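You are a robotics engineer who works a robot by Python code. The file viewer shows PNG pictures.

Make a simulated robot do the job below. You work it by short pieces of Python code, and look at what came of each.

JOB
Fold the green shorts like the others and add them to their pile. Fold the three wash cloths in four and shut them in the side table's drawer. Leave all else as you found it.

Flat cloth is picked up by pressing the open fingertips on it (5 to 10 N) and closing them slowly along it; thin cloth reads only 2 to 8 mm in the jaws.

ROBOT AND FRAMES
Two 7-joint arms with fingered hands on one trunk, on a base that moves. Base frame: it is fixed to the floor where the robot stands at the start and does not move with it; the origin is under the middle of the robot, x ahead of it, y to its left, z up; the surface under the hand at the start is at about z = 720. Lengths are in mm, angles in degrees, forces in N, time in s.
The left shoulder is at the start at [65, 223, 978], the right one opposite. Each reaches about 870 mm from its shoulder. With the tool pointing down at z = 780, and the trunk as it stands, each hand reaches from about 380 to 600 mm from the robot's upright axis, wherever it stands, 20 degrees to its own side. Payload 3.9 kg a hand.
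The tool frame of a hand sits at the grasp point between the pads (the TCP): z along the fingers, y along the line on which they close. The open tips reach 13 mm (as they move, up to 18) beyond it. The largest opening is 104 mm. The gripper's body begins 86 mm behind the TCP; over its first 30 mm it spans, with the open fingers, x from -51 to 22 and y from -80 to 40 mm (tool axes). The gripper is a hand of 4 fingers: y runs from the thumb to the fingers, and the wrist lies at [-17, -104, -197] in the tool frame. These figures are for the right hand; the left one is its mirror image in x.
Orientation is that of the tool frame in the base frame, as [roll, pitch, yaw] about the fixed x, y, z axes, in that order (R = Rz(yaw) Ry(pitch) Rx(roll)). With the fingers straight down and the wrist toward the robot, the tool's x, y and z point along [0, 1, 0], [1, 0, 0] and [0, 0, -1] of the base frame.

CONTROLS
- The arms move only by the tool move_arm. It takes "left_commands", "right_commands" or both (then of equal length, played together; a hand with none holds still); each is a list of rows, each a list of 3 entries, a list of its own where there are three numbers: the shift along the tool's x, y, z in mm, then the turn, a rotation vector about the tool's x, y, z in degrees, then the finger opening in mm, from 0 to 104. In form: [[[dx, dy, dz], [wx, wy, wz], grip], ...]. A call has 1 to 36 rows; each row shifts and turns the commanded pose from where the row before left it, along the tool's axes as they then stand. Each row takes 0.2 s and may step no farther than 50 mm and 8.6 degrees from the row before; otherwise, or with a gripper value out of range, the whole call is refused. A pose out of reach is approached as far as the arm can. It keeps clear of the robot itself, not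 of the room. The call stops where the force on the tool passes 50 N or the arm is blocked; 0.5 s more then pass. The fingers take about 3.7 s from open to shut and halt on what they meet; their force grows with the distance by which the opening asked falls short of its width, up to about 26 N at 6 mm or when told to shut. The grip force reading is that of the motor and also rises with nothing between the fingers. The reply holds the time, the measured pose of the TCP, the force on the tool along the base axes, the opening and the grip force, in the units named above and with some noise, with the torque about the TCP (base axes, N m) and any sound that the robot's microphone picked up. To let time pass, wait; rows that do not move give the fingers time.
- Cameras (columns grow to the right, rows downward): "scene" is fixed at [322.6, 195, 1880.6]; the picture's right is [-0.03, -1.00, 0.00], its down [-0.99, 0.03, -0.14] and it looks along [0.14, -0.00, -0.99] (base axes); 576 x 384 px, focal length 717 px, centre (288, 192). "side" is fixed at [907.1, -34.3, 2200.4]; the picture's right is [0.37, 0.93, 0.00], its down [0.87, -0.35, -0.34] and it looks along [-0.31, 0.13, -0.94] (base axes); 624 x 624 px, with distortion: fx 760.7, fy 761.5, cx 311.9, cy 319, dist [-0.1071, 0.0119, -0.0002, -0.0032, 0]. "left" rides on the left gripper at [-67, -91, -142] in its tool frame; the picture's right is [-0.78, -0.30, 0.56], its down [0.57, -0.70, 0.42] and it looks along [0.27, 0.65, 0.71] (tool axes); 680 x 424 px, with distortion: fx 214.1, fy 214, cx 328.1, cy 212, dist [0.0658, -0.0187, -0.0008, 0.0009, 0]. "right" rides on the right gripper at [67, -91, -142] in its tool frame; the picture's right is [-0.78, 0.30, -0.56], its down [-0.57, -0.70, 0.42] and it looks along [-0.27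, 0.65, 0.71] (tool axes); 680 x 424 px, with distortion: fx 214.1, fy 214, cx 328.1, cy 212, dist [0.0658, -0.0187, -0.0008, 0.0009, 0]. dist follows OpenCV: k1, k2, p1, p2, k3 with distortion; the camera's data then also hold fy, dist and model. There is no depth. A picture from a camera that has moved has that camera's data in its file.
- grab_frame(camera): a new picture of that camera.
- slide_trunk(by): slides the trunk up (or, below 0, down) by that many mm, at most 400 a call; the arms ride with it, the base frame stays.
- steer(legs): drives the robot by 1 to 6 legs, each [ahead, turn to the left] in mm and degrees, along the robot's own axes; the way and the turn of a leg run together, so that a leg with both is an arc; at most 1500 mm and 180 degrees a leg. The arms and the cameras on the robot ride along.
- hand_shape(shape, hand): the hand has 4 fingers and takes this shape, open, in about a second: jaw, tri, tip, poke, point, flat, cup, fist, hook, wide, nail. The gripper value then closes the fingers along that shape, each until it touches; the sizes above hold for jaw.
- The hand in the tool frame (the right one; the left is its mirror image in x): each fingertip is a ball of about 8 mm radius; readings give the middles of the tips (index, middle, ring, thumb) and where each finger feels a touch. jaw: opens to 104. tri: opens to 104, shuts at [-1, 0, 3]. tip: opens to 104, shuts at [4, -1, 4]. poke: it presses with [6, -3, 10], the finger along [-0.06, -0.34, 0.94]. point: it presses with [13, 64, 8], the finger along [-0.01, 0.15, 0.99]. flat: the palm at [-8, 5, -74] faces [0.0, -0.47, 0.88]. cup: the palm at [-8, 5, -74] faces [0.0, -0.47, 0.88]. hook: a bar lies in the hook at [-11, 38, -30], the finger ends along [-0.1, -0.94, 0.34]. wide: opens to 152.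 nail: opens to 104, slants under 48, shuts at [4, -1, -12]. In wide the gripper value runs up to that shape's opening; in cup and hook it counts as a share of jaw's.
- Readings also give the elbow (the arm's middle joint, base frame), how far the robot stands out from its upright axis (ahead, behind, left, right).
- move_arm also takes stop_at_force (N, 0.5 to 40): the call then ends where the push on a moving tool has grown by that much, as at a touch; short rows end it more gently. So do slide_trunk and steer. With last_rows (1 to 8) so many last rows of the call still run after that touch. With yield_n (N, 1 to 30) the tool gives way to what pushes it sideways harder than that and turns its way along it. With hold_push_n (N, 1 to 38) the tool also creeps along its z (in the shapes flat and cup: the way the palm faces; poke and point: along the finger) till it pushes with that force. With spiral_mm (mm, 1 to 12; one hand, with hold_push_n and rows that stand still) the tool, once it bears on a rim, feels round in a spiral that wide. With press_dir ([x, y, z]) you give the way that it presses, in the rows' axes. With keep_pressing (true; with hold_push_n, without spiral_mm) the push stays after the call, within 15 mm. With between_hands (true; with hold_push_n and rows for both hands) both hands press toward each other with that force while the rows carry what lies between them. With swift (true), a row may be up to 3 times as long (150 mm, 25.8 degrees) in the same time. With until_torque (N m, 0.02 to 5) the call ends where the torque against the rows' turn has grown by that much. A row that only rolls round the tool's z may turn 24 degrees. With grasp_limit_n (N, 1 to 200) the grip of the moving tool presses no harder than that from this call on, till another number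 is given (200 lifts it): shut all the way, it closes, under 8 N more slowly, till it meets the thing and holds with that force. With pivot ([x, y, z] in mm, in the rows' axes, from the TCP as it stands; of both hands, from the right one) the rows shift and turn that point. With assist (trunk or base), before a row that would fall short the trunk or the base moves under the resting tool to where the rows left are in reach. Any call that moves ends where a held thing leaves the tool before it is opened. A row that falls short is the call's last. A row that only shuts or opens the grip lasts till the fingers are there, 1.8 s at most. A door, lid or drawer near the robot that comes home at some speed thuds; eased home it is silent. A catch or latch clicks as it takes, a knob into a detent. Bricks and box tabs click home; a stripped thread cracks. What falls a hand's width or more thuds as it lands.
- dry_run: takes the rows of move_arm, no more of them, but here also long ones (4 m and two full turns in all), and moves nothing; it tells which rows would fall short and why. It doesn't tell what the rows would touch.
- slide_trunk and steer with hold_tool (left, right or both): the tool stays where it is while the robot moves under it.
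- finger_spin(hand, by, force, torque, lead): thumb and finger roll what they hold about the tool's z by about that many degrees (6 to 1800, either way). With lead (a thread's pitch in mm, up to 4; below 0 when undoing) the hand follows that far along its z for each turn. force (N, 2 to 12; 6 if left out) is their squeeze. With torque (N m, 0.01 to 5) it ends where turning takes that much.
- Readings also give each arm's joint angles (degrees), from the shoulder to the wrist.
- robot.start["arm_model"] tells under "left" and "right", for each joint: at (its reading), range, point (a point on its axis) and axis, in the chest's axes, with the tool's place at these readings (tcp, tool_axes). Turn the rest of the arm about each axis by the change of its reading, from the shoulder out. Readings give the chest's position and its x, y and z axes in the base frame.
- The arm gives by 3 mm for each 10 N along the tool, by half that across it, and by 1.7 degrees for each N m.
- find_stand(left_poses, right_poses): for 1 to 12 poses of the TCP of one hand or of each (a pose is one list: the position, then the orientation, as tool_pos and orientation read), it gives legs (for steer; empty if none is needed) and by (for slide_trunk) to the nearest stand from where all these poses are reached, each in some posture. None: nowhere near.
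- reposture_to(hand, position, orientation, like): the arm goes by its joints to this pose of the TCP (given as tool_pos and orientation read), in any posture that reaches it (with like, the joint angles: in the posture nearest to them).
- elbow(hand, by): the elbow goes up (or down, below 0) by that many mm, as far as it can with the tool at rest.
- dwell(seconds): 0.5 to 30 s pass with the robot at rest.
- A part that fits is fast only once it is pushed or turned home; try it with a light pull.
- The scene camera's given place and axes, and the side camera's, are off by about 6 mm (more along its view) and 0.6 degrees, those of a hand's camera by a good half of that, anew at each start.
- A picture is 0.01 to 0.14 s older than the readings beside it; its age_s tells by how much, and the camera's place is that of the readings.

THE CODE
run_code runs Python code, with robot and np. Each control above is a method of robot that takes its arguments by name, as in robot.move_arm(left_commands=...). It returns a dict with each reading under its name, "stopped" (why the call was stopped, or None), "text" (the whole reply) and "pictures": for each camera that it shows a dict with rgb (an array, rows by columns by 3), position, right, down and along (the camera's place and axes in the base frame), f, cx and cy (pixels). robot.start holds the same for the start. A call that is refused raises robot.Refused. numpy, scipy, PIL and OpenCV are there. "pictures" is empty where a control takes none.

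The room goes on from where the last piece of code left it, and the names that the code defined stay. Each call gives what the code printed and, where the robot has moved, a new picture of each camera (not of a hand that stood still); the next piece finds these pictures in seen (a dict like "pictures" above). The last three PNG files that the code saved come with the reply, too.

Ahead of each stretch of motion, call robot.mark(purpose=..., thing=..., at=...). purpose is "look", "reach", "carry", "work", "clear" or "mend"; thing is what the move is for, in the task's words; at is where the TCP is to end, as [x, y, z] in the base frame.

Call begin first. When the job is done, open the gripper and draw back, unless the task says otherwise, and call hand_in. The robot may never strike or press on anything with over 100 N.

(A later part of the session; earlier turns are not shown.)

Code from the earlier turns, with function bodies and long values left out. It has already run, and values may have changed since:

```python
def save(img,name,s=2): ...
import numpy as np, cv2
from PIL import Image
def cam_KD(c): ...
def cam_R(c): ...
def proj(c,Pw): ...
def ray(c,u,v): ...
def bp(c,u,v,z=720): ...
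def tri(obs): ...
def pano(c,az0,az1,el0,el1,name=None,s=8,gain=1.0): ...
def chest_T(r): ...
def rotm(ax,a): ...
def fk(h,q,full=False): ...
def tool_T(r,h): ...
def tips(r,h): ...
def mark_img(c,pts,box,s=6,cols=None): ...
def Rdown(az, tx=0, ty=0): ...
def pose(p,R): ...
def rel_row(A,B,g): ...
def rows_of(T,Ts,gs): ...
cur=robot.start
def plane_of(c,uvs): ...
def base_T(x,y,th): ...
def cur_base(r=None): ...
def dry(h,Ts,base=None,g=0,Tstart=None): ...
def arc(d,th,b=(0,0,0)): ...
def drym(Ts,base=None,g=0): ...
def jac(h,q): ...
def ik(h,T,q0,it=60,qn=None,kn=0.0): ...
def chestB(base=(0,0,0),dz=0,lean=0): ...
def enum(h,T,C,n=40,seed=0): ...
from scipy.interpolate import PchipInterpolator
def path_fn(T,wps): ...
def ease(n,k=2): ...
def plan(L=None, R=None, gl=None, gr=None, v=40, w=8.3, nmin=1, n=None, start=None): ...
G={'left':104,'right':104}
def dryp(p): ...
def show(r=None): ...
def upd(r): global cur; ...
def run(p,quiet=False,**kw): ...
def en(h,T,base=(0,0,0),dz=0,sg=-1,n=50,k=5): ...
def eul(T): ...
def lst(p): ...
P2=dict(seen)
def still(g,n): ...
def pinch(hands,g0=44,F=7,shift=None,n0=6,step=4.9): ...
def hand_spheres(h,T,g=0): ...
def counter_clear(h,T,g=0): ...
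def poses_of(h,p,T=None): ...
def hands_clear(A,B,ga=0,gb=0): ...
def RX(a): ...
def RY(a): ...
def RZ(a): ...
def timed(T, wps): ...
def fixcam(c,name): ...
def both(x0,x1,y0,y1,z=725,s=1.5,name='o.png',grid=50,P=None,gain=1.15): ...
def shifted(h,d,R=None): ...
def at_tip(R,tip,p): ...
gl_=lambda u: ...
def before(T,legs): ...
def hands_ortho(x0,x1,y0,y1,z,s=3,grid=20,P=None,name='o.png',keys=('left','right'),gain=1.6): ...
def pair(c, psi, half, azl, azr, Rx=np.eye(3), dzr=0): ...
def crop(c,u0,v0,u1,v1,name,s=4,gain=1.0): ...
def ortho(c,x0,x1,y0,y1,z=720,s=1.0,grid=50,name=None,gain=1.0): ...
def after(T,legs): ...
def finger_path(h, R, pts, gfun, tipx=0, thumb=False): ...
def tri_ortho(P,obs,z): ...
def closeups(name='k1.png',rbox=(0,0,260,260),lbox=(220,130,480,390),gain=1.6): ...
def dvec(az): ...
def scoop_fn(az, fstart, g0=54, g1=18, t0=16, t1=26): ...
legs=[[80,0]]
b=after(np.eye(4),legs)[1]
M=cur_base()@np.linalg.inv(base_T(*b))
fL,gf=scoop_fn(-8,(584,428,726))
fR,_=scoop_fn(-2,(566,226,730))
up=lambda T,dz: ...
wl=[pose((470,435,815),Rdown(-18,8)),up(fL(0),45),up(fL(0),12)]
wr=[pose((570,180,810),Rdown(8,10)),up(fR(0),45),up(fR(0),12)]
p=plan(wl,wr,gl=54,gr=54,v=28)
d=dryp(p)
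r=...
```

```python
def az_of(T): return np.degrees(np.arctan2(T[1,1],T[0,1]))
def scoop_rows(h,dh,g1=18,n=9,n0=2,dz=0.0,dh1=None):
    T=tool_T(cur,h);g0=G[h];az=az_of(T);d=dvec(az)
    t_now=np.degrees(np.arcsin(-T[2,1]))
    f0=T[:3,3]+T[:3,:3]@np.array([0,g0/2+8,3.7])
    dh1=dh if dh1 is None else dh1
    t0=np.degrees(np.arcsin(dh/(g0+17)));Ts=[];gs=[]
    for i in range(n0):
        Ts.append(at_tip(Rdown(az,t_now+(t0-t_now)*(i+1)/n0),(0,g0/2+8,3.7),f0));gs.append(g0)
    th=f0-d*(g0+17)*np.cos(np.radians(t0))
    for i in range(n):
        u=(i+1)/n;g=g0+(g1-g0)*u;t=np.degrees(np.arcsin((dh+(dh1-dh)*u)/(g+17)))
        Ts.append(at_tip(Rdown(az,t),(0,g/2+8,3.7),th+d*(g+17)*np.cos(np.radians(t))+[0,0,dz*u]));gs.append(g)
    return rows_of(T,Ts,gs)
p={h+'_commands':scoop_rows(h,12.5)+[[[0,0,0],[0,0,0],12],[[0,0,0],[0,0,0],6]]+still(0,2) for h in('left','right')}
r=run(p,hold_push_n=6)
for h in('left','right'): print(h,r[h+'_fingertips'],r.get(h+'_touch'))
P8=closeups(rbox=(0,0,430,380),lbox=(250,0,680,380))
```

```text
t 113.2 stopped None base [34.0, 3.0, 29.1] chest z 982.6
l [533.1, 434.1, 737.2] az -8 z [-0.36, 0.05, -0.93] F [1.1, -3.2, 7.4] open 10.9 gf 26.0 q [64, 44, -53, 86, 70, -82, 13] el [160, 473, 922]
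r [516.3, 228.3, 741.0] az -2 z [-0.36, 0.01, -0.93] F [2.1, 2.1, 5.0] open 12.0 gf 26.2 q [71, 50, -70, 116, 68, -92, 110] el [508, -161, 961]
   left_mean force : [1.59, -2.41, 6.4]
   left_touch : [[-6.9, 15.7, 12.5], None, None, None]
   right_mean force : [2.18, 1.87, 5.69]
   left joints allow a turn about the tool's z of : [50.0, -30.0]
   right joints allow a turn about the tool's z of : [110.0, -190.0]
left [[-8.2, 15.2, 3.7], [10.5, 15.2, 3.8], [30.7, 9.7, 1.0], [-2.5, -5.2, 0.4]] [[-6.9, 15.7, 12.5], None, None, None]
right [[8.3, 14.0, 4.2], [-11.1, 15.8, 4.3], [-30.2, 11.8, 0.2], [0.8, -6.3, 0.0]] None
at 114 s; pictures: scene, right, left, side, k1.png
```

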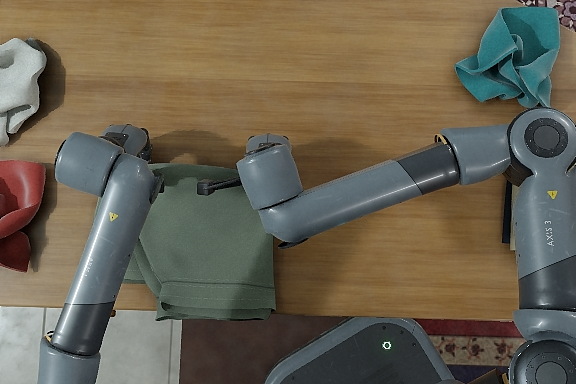

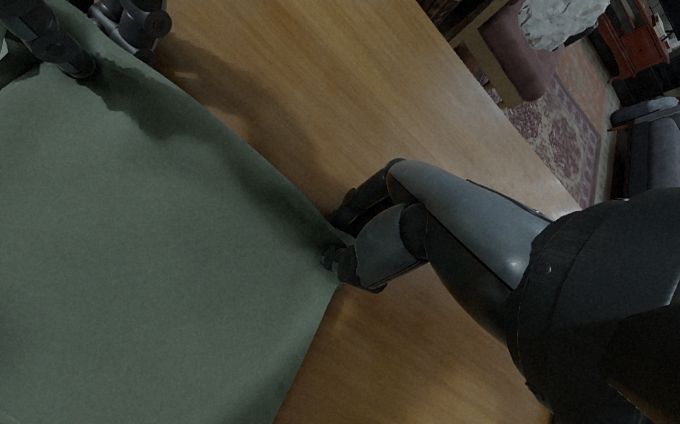

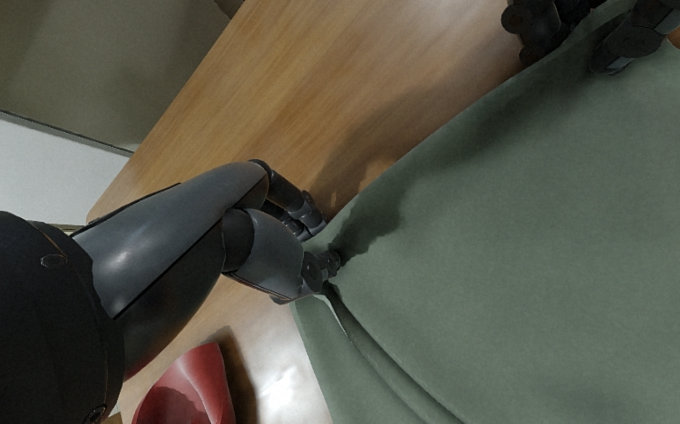

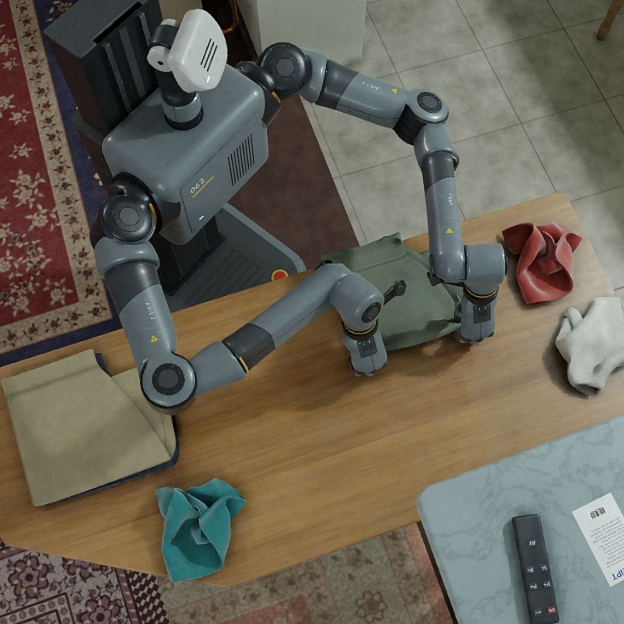

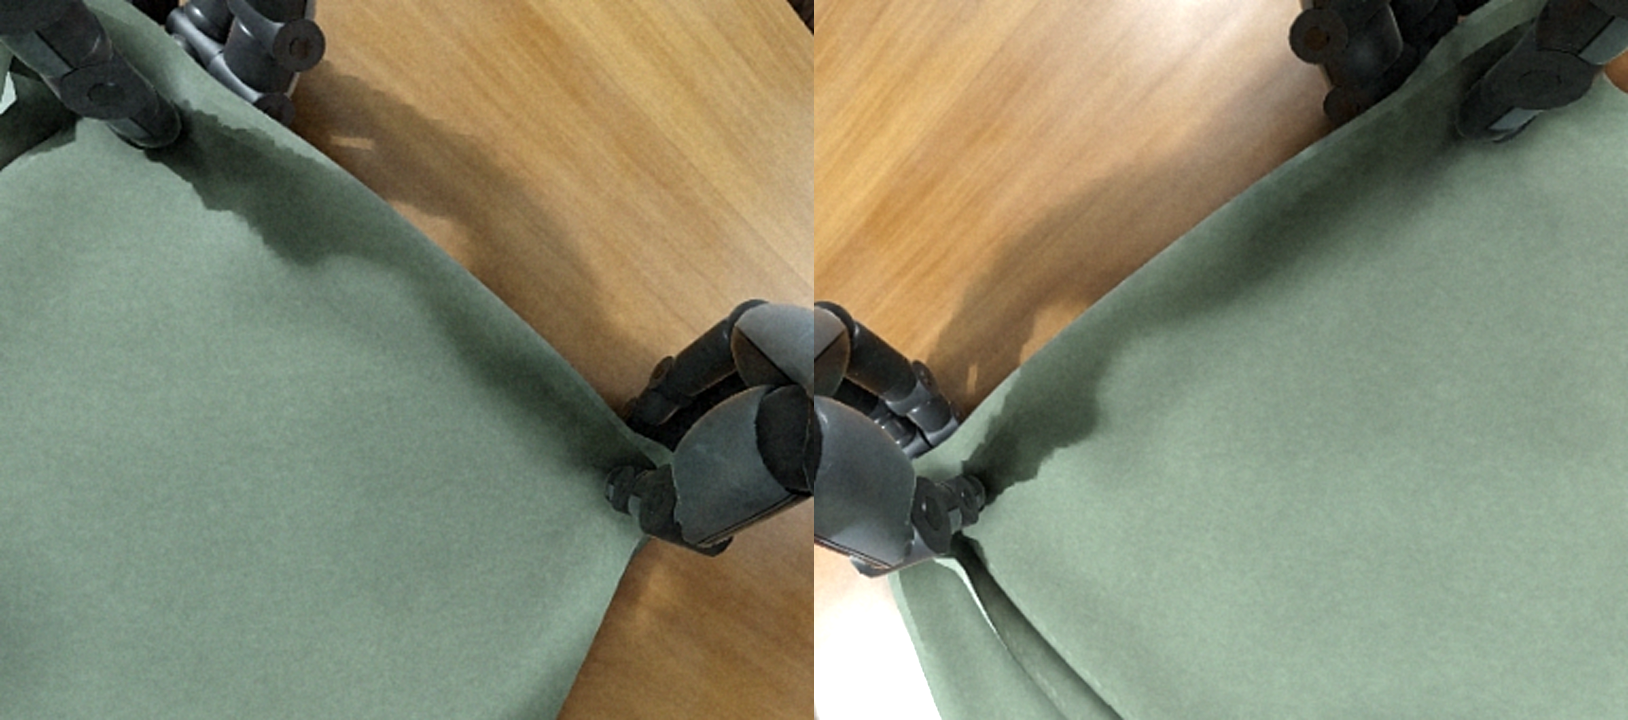

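```python
robot.mark(purpose='carry',thing='green shorts, to the pile',at=[515,434,825])
run(plan([pose((517,434,822),Rdown(-8,12))],[pose((500,229,826),Rdown(-2,12))],gl=0,gr=0,v=18))
P8=closeups(rbox=(0,0,430,424),lbox=(250,0,680,424))
```

```text
t 115.6 stopped None base [34.0, 3.0, 29.1] chest z 983.0
l [516.1, 435.0, 818.5] az -8 z [-0.2, 0.04, -0.98] F [0.0, -1.3, -0.4] open 9.6 gf 25.8 q [62, 52, -45, 100, 72, -83, 17] el [123, 497, 940]
r [500.0, 228.9, 823.1] az -2 z [-0.21, 0.0, -0.98] F [-0.1, 2.1, -1.0] open 10.6 gf 26.0 q [80, 52, -68, 123, 70, -101, 116] el [510, -153, 1008]
   left joints allow a turn about the tool's z of : [80.0, -30.0]
   right joints allow a turn about the tool's z of : [100.0, -260.0]
at 116 s; pictures: scene, right, left, side, k1.png
```

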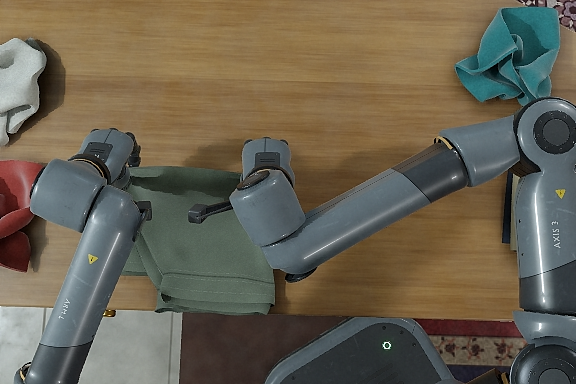

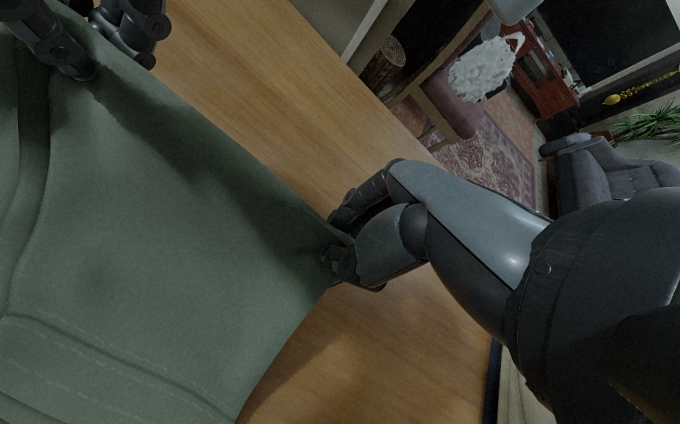

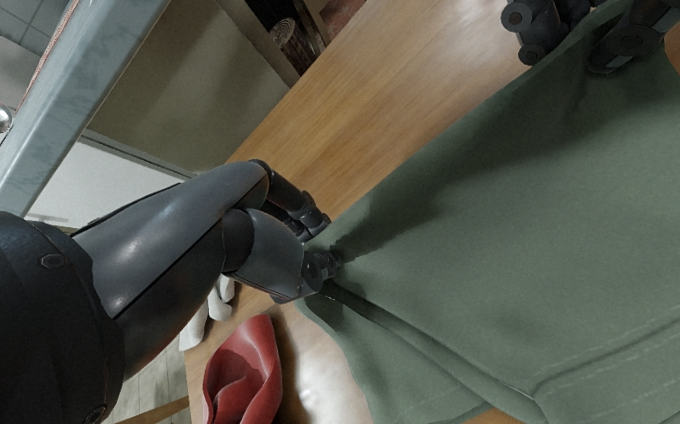

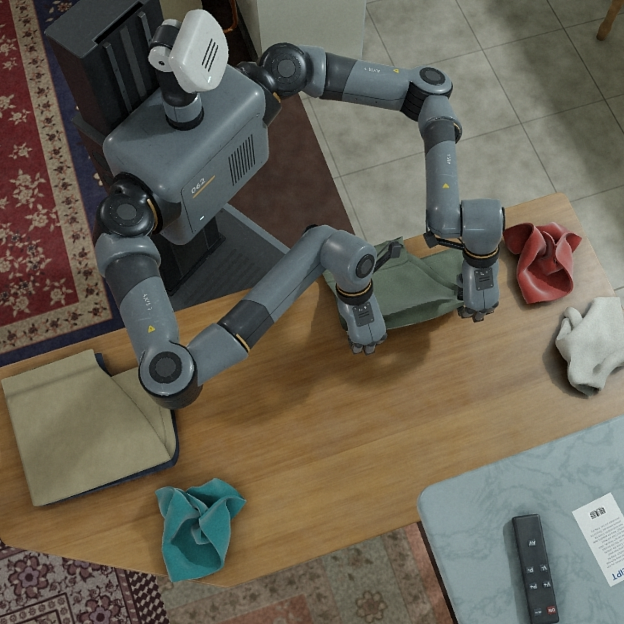

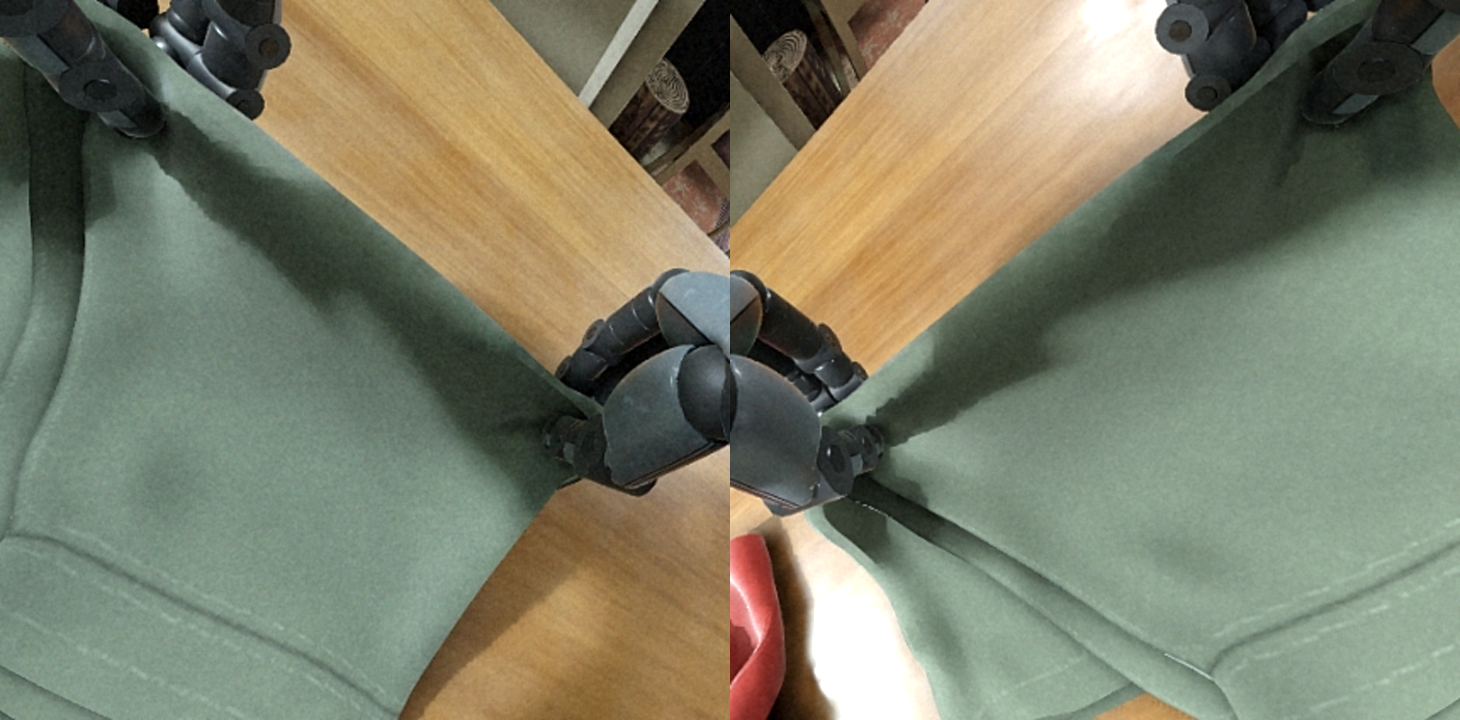

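```python
def emu(base=None,dz=0):
    B=cur_base() if base is None else base_T(*base)
    return cur_base()@np.linalg.inv(B)@pose((0,0,-dz),np.eye(3))
bx,by,_=cur['robot x, y, heading']
def lay_wps():
    return [pair((325,-333,1035),-1.5,102.5,-3,3,RY(5),dzr=4),pair((345,-334,1000),-1.5,102.5,-3,3,RY(8),dzr=4),pair((410,-336,955),-1.5,102.5,-3,3,RY(14),dzr=4),pair((490,-338,880),-1.5,102.5,-3,3,RY(22),dzr=4),pair((556,-340,788),-1.5,102.5,-3,3,RY(30),dzr=4)]
for th,dz in((-18,200),(-25,200),(-18,150)):
    M=emu((bx,by,th),dz);w=lay_wps()
    p=plan([M@a for a,_ in w],[M@c for _,c in w],gl=0,gr=0,v=40)
    print(th,dz,dryp(p))
```

```text
-18 200 (39, 'left hand would fall short: row 6, 7, 8, 9, 10, 11 (row 6: the arm would meet the other arm; short by 11.0 mm and 1.0 degrees; the last pose is in reach with the trunk moved by 50.0 mm; with assist the robot looks for a place from which the rows are in reach) | right hand would fall short: row 4, 5, 6, 7, 8, 9, 10, 11 (row 4: joint 4, 6 at its end (1 is at the shoulder); short by 31.0 mm and 4.0 degrees; another posture of the arm reaches the last pose; with assist the robot looks for a place from which the rows are in reach)')
-25 200 (37, 'right hand would fall short: row 5, 6, 7 (row 5: joint 4, 6 at its end (1 is at the shoulder); short by 18.0 mm and 4.0 degrees; another posture of the arm reaches the last pose; with assist the robot looks for a place from which the rows are in reach)')
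-18 150 (40, 'left hand would fall short: row 6, 7, 8, 9, 10 (row 6: the arm would meet the other arm; short by 15.0 mm and 2.0 degrees; the last pose is in reach with the trunk moved by 100.0 mm; with assist the robot looks for a place from which the rows are in reach) | right hand would fall short: row 4, 5, 6, 7, 8, 9, 10 (row 4: joint 4, 6 at its end (1 is at the shoulder); short by 44.0 mm and 6.0 degrees; another posture of the arm reaches the last pose; with assist the robot looks for a place from which the rows are in reach)')
at 116 s; pictures: scene, side
```

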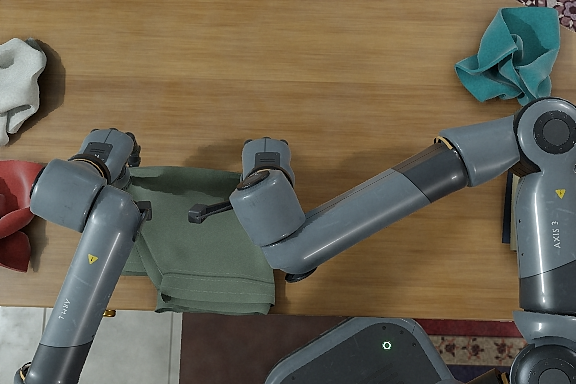

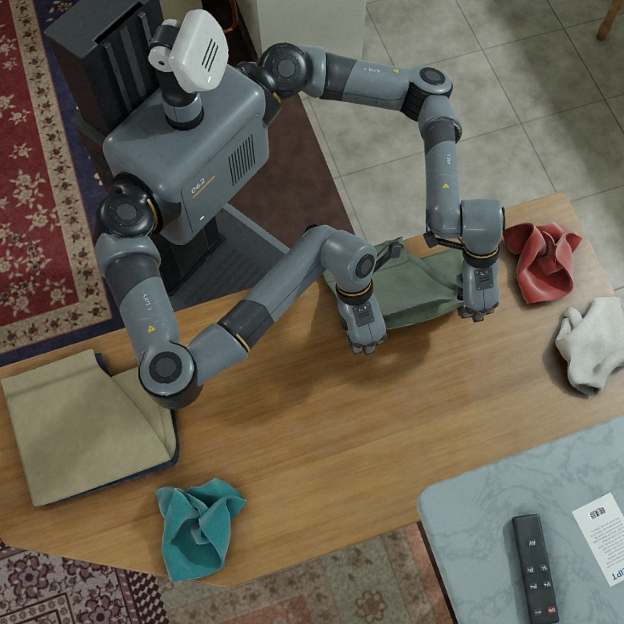

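```python
def lay_wps():
    return [pair((328,-333,1045),-1.5,102.5,-3,3,RY(15),dzr=4),pair((345,-334,1000),-1.5,102.5,-3,3,RY(15),dzr=4),pair((410,-336,955),-1.5,102.5,-3,3,RY(18),dzr=4),pair((490,-338,880),-1.5,102.5,-3,3,RY(24),dzr=4),pair((556,-340,788),-1.5,102.5,-3,3,RY(30),dzr=4)]
th,dz=-27,200
M=emu((bx,by,th),dz);w=lay_wps()
B0=cur_base()
ml,mr=pair((545,-10,850),-3,102.5,-3,3,RY(15),dzr=4)
WL=[B0@ml]+[M@a for a,_ in w];WR=[B0@mr]+[M@c for _,c in w]
p=plan(WL,WR,gl=0,gr=0,v=40);d=dryp(p);print(d)
def pair_fn(keys):
    # keys: list of (u,cx,cy,cz,psi,tilt)
    K=np.array(keys,float);fp=PchipInterpolator(K[:,0],K[:,1:]);return fp
print([np.round(T[:3,3]) for T in WL[:2]],[np.round(T[:3,3]) for T in WR[:2]])
```

```text
(28, 'every row is in reach')
[array([470., 351., 850.]), array([393., 119., 845.])] [array([560., 167., 854.]), array([560.,   0., 849.])]
at 116 s; pictures: scene, side
```

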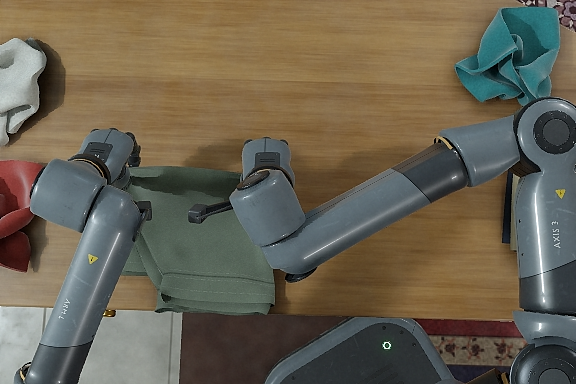

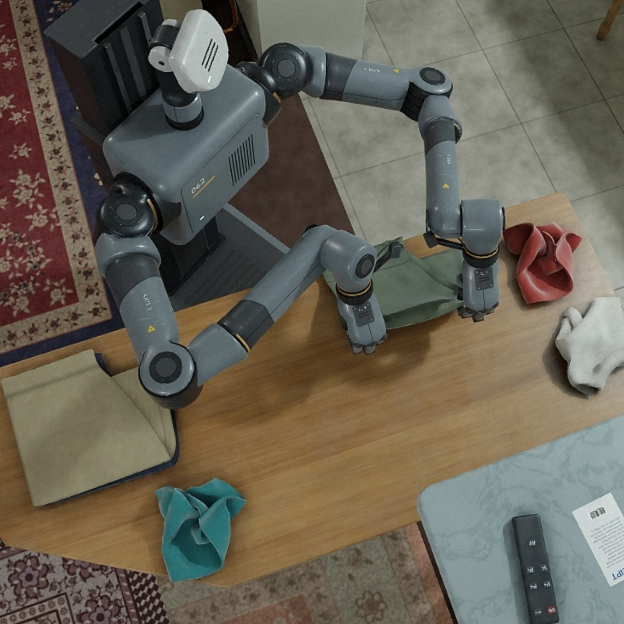

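```python
def pair_now():
    a=tool_T(cur,'left');b=tool_T(cur,'right');d=a[:3,3]-b[:3,3]
    psi=np.degrees(np.arctan2(-d[0],d[1]));c=(a[:3,3]+b[:3,3])/2;c[2]=a[2,3]
    return c,psi,np.hypot(d[0],d[1])/2,np.degrees(np.arcsin(-a[2,1]))
def pairplan(keys,azl,azr,dzr=4,g=0,v=30,**kw):
    # keys: (centre,psi,half,tilt)
    c,psi,half,t=pair_now()
    K=np.array([np.r_[c,psi,half,t]]+[np.r_[k[0],k[1],k[2],k[3]] for k in keys],float)
    seg=[max(np.linalg.norm(K[i+1,:3]-K[i,:3])+abs(np.radians(K[i+1,3]-K[i,3]))*half*0.5,abs(K[i+1,5]-K[i,5])*4,1) for i in range(len(K)-1)]
    s=np.r_[0,np.cumsum(seg)];s/=s[-1];fp=PchipInterpolator(s,K)
    def f(i):
        def ff(u):
            k=fp(u);return pair(k[:3],k[3],k[4],azl,azr,RY(k[5]),dzr)[i]
        return ff
    return plan(f(0),f(1),gl=g,gr=g,v=v,**kw)
robot.mark(purpose='carry',thing='green shorts, to the pile',at=[331,-231,1045])
upd(robot.slide_trunk(by=200));show()
turn=-27-cur['robot x, y, heading'][2]
Mi=cur_base()@np.linalg.inv(base_T(bx,by,-27))
c1=(Mi@np.r_[328,-333,1050,1])[:3];c0=(cur_base()@np.r_[545,-10,1050,1])[:3]
p=pairplan([(c0,26,102.5,15),(c1,-1.5-turn,102.5,15)],-3,3,v=30);d=dryp(p);print(d)
if 'every' in d[1] and cur['stopped'] is None:
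    run(p,quiet=True)
    if cur['stopped'] is None: upd(robot.steer(legs=[[0,turn]]))
    show()
```

```text
t 118.8 stopped None base [34.0, 3.0, 29.2] chest z 1181.8
l [516.3, 435.6, 1017.8] az -8 z [-0.21, 0.03, -0.98] F [-0.1, -1.0, -0.9] open 9.4 gf 25.9 q [63, 53, -46, 101, 73, -82, 18] el [123, 498, 1142]
r [499.5, 229.7, 1021.6] az -2 z [-0.21, 0.0, -0.98] F [0.4, 1.1, -1.6] open 10.6 gf 25.6 q [80, 53, -68, 124, 70, -101, 116] el [510, -156, 1207]
(15, 'every row is in reach')
t 126.0 stopped None base [36.4, -2.9, -27.8] chest z 1180.9
l [330.4, -231.4, 1050.7] az -5 z [-0.26, 0.01, -0.97] F [-0.7, -2.5, -0.9] open 7.0 gf 26.1 q [101, 35, -73, 128, 89, -100, 136] el [479, 54, 1281]
r [323.5, -437.1, 1054.7] az 1 z [-0.26, 0.01, -0.97] F [0.2, 2.9, -2.4] open 9.1 gf 25.8 q [62, 107, -52, 134, 104, -63, 18] el [-90, -492, 1279]
at 126 s; pictures: scene, right, left, side
```

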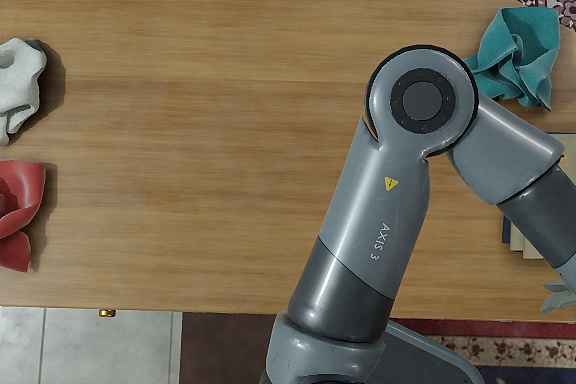

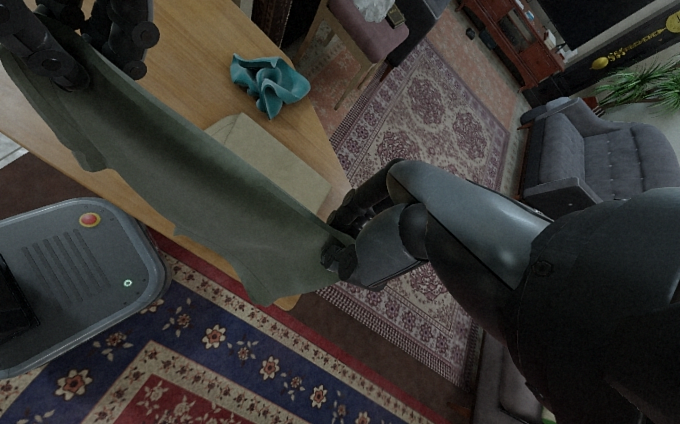

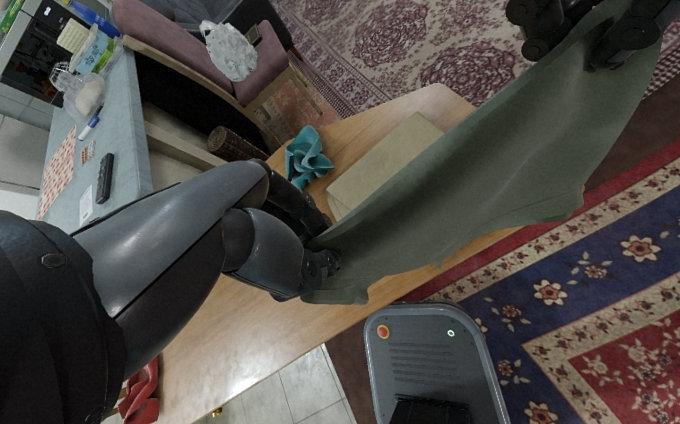

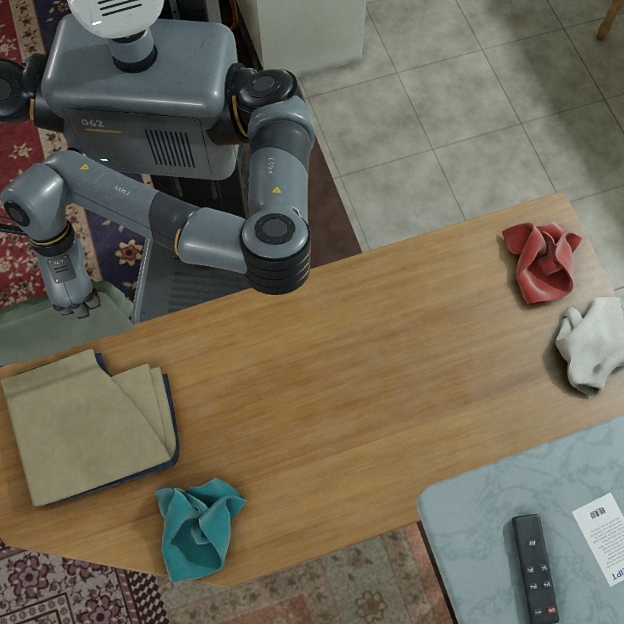

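```python
keys=[((338,-336,1003),-1.5,101.5,15),((405,-338,958),-1.5,101.5,18),((488,-340,882),-1.5,101.5,24),((553,-342,792),-1.5,101.5,30)]
p=pairplan(keys,-3,3,v=24);d=dryp(p);print(d)
if 'every' in d[1]:
    robot.mark(purpose='carry',thing='green shorts, onto the pile',at=[556,-240,792])
    run(p)
    P8={k:robot.grab_frame(camera=k)['pictures'][k] for k in('side','left','right')}
    hands_ortho(270,640,-520,-110,765,s=2,grid=50,P=P8,keys=('side','left'),gain=1.3)
```

```text
(18, 'every row is in reach')
t 134.3 stopped None base [36.4, -2.9, -27.8] chest z 1179.9
l [556.9, -239.5, 792.0] az -5 z [-0.5, 0.02, -0.87] F [-0.7, -0.2, 0.5] open 6.9 gf 25.9 q [75, 34, -91, 85, 75, -67, 94] el [495, 88, 1139]
r [551.8, -443.0, 797.0] az 2 z [-0.5, 0.02, -0.87] F [0.3, 0.7, -0.3] open 8.3 gf 25.9 q [67, 32, -72, 53, 81, -68, 4] el [214, -426, 1103]
   left joints allow a turn about the tool's z of : [110.0, -50.0]
   right joints allow a turn about the tool's z of : [30.0, -20.0]
at 134 s; pictures: scene, right, left, side, o.png
```

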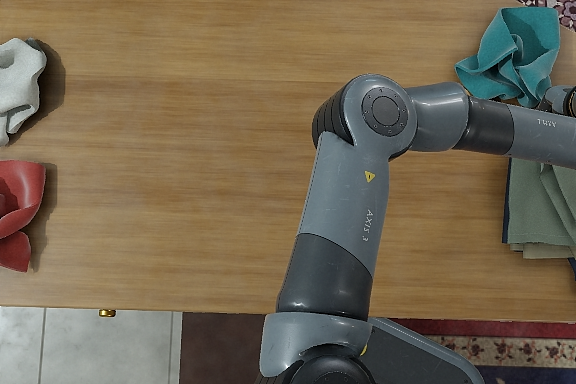

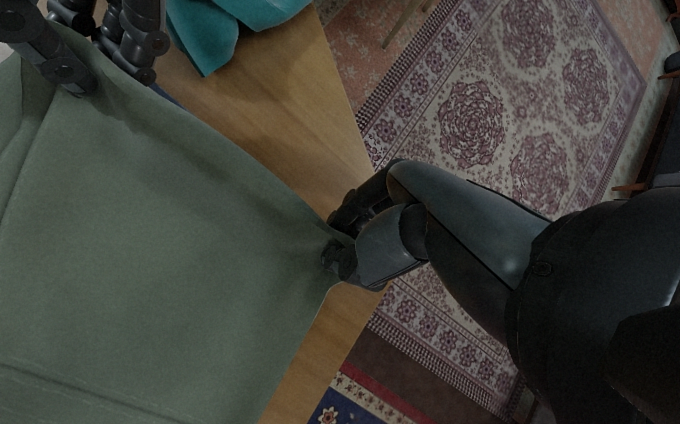

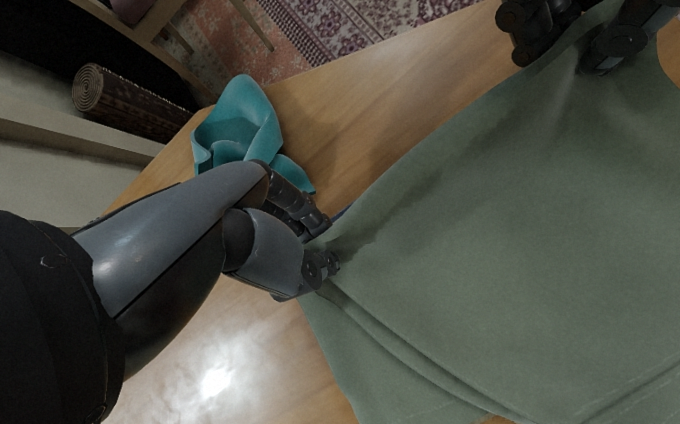

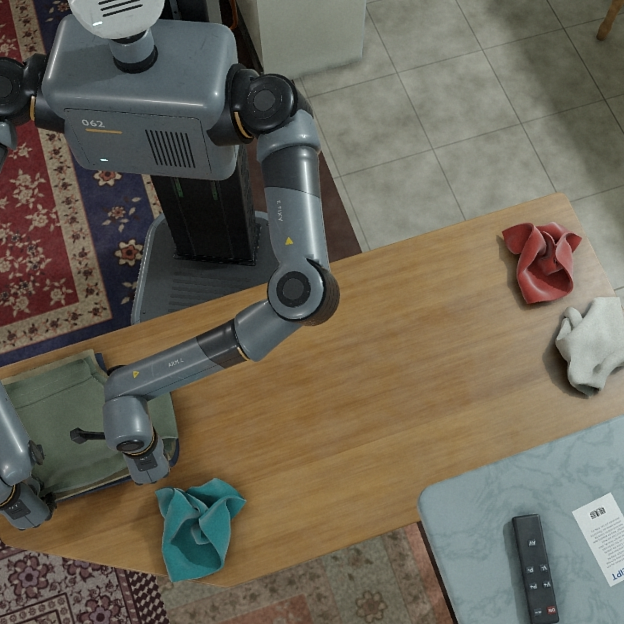

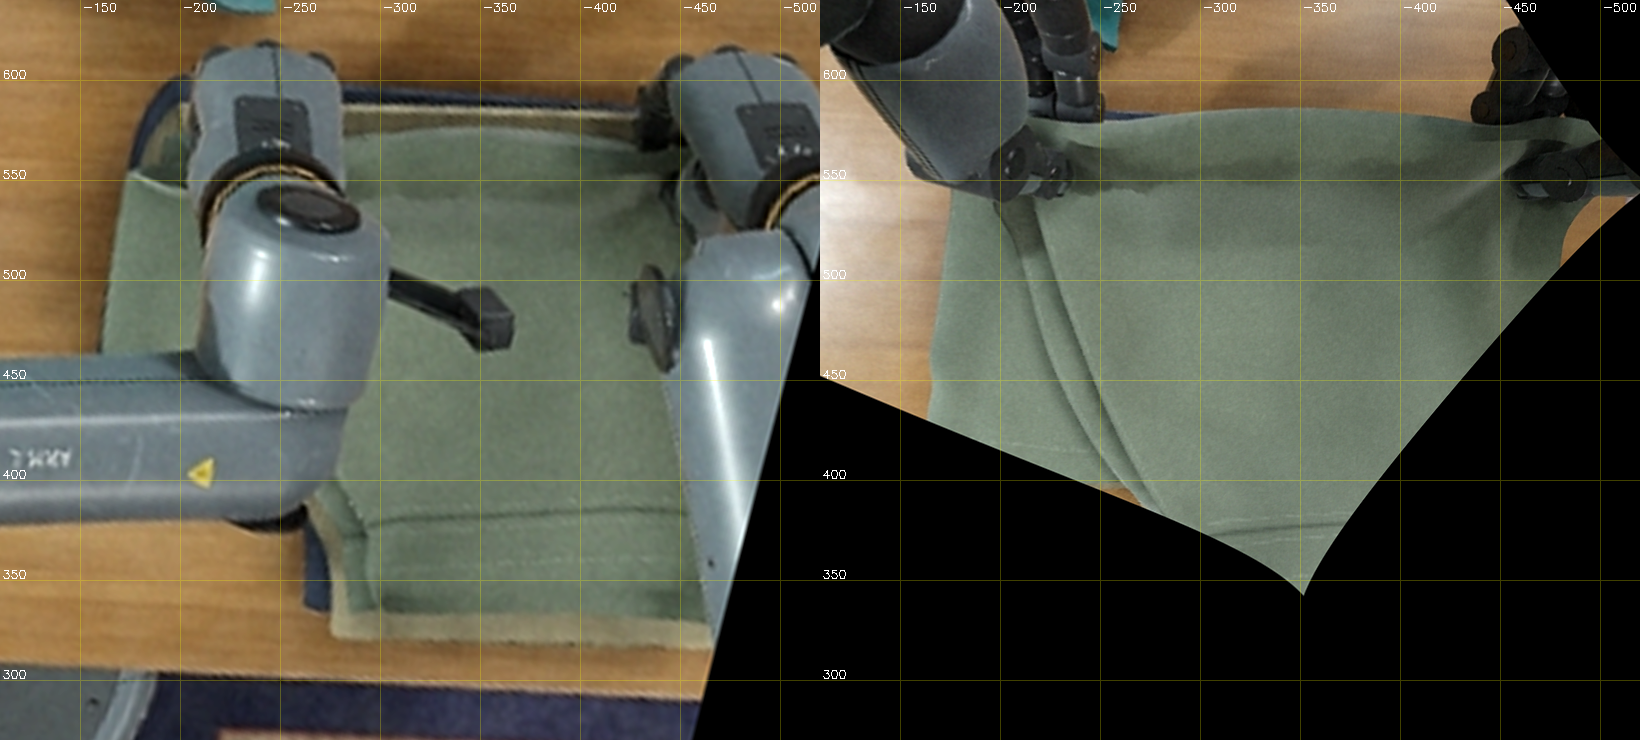

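```python
fs={}
gfun=lambda u:min(44,8+36*u/0.45) 
for h in('left','right'):
    T=tool_T(cur,h);az=az_of(T);f0=T[:3,3]+T[:3,:3]@np.array([0,12,3.7]);d=dvec(az)
    fs[h]=finger_path(h,(lambda az:(lambda u:Rdown(az,30-18*max(0,(u-0.5)/0.5))))(az),[(0,f0),(0.2,f0+d*9+[0,0,-4]),(0.5,f0+d*28+[0,0,-3]),(0.7,f0+d*32+[0,0,22]),(1,f0+d*20+[0,0,70])],gfun)
p=plan(fs['left'],fs['right'],gl=gfun,gr=gfun,n=16);d=dryp(p);print(d)
if 'every' in d[1]:
    robot.mark(purpose='clear',thing='green shorts',at=lst(fs['left'](1)[:3,3]))
    run(p)
```

```text
(16, 'every row is in reach')
t 138.6 stopped None base [36.4, -2.9, -27.8] chest z 1184.8
l [556.3, -239.5, 862.4] az -5 z [-0.21, 0.01, -0.98] F [-0.3, 0.0, 0.3] open 42.6 gf 0.1 q [82, 39, -94, 101, 59, -76, 111] el [503, 99, 1183]
r [551.9, -443.0, 868.0] az 2 z [-0.21, -0.01, -0.98] F [0.2, 0.0, -0.7] open 40.6 gf 0.1 q [62, 53, -68, 86, 72, -55, 18] el [134, -492, 1132]
   left joints allow a turn about the tool's z of : [70.0, -60.0]
   right joints allow a turn about the tool's z of : [30.0, -60.0]
at 139 s; pictures: scene, right, left, side
```

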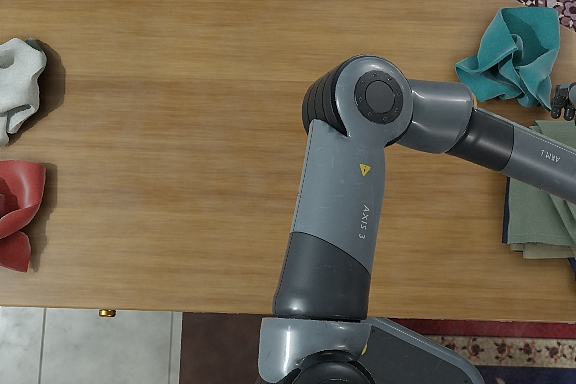

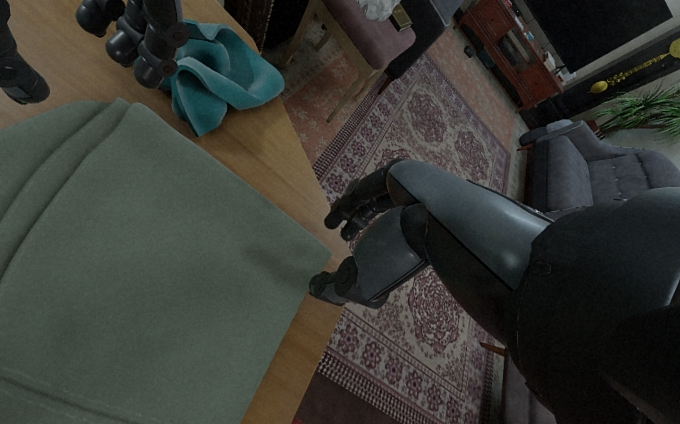

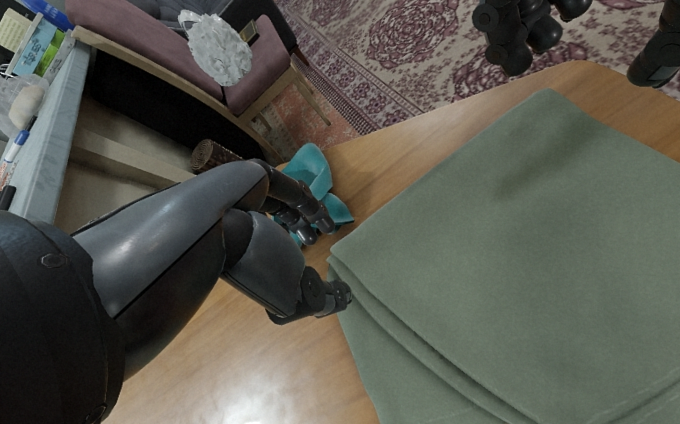

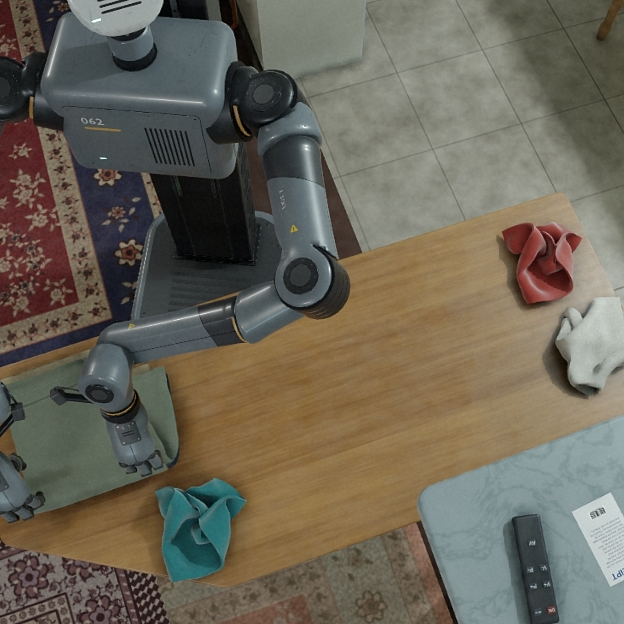

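```python
P9=dict(seen)
def look_at(c,p,size=300,px=520,gain=1.0,up=(0,0,1)):
    # undistorted virtual view centred on point p, size mm across
    o=np.array(c['position'],float);z=np.array(p,float)-o;dist=np.linalg.norm(z);z/=dist
    upv=np.array(up,float)
    if abs(z@upv)>0.9: upv=np.array([1.,0,0])
    x=np.cross(z,upv);x/=np.linalg.norm(x);y=np.cross(z,x)
    a=(np.arange(px)-px/2)*size/px;A,B=np.meshgrid(a,a)
    uv=proj(c,np.array(p,float)+A[...,None]*x+B[...,None]*y);uv=np.nan_to_num(uv,nan=-100).astype(np.float32)
    im=cv2.remap(c['rgb'],uv[...,0],uv[...,1],cv2.INTER_CUBIC)
    im=np.clip(im*float(gain),0,255).astype(np.uint8)
    VV.append((c,np.array(p,float),x,y,size,px));return im
def vv_px(i,u,v):
    c,p,x,y,size,px=VV[i];q=proj(c,p+(u-px/2)*size/px*x+(v-px/2)*size/px*y);return (c,q[0],q[1])
def views(cs,p,size=260,px=520,name='v.png',cols=3):
    global VV
    VV=[];ims=[]
    for c in cs:
        g=1.0
        im=look_at(c,p,size,px)
        m=np.percentile(im[px//4:-px//4,px//4:-px//4].max(2),97);im=np.clip(im*min(2.5,225/max(m,1)),0,255).astype(np.uint8)
        cv2.putText(im,str(len(ims)),(5,20),0,0.7,(255,255,0),2);ims.append(im)
    while len(ims)%cols and len(ims)>cols: ims.append(np.zeros_like(ims[0]))
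    Image.fromarray(np.vstack([np.hstack(ims[i:i+cols]) for i in range(0,len(ims),cols)])).save(name)
views([fixcam(P9['scene'],'scene'),fixcam(P9['side'],'side'),P9['right'],P8['left'],P2['left'],P2['right']],(715,-185,750),size=270)
```

```text
at 139 s; pictures: v.png
```

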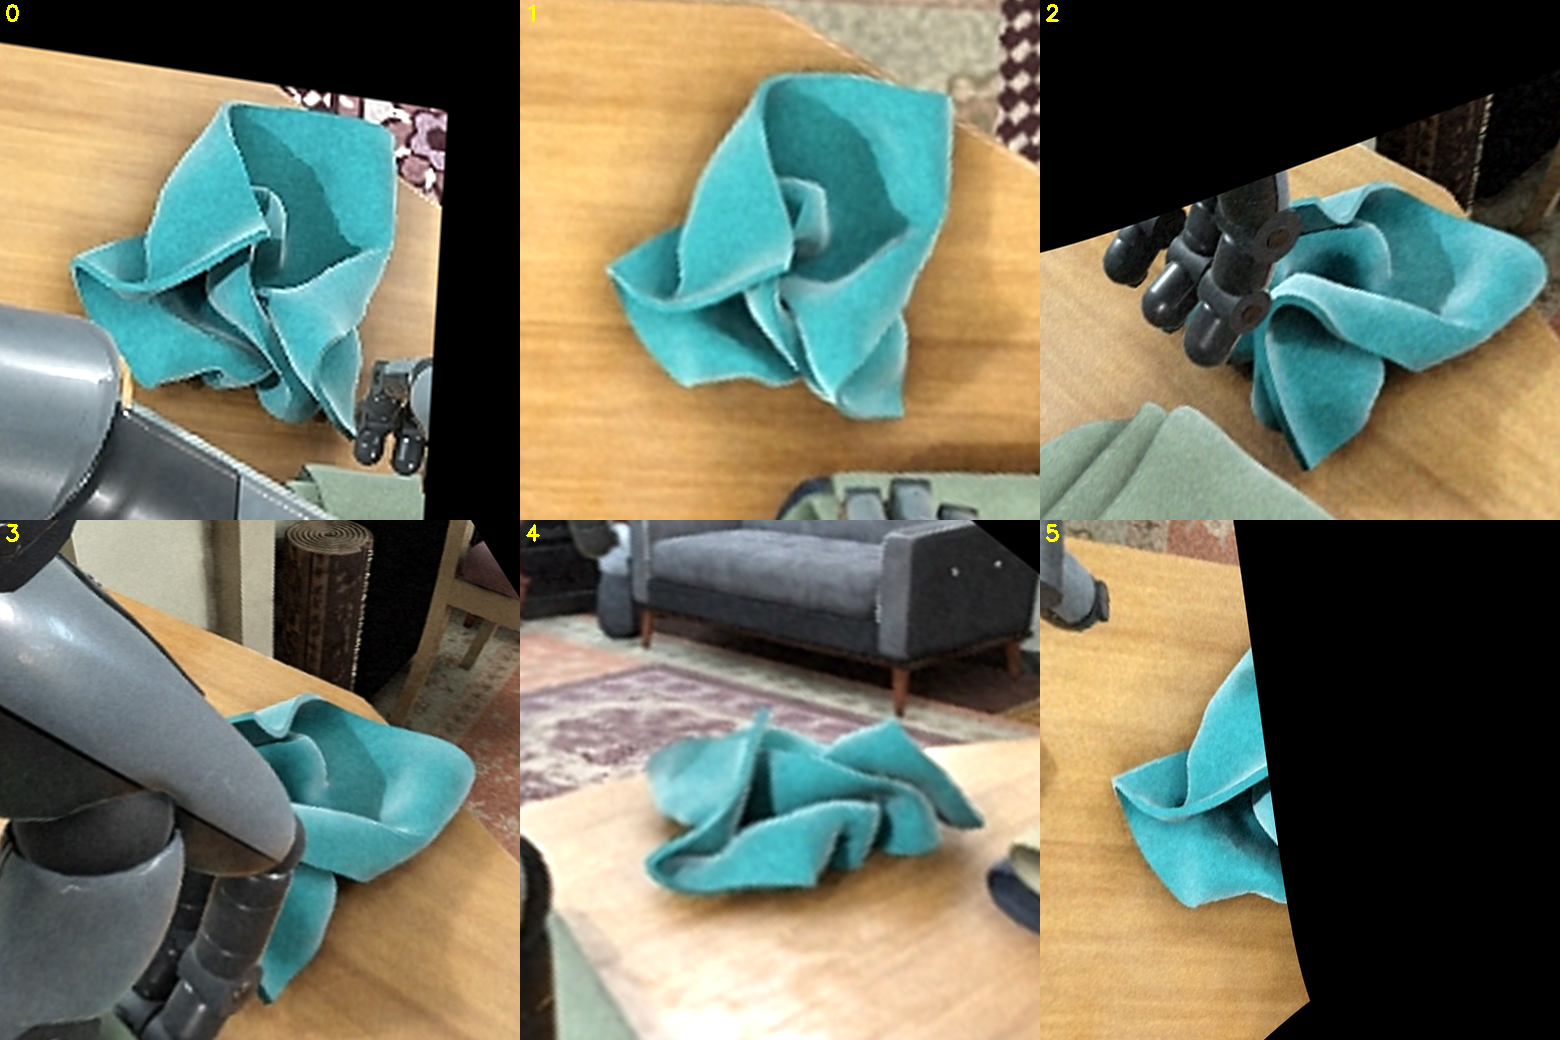

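```python
def vt(*obs):
    o=[]
    for i,u,v in obs:
        px=VV[i][5];o.append(vv_px(i,u%px,v%px))
    p,e=tri(o);return np.round(p,1),np.round(e,1)
print('B',vt((1,688,385),(4,815,886),(5,1193,906),(0,142,386)))
print('leftfold',vt((1,610,272),(4,647,860),(5,1114,779),(0,73,266)))
print('mid',vt((1,665,308),(4,700,850),(5,1165,812),(0,130,290)))
print('C',vt((1,792,265),(4,765,710),(0,268,232)))
print('A',vt((1,903,415),(4,982,825),(2,1307,468),(3,266,1001)))
print('D',vt((1,948,96),(2,1546,268),(3,473,768),(0,391,130)))
views([fixcam(P9['scene'],'scene'),fixcam(P9['side'],'side'),P2['left'],P2['right']],(690,-150,750),size=160,px=720,cols=2)
```

```text
B (array([ 648.2, -134.1,  728.6]), array([4.6, 2.3, 2.7, 5.3]))
leftfold (array([710.1, -92.4, 736.4]), array([5.3, 1.5, 4.3, 4.9]))
mid (array([ 695.4, -118.7,  739.9]), array([9.2, 6.5, 2.7, 0.5]))
C (array([ 718.9, -181.6,  787. ]), array([6. , 2.6, 4.5]))
A (array([ 630.9, -252.5,  728.2]), array([2.8, 2.6, 6.3, 5.3]))
D (array([ 802.8, -273.3,  735.2]), array([4.5, 8.5, 2.4, 7.2]))
at 139 s; pictures: v.png
```

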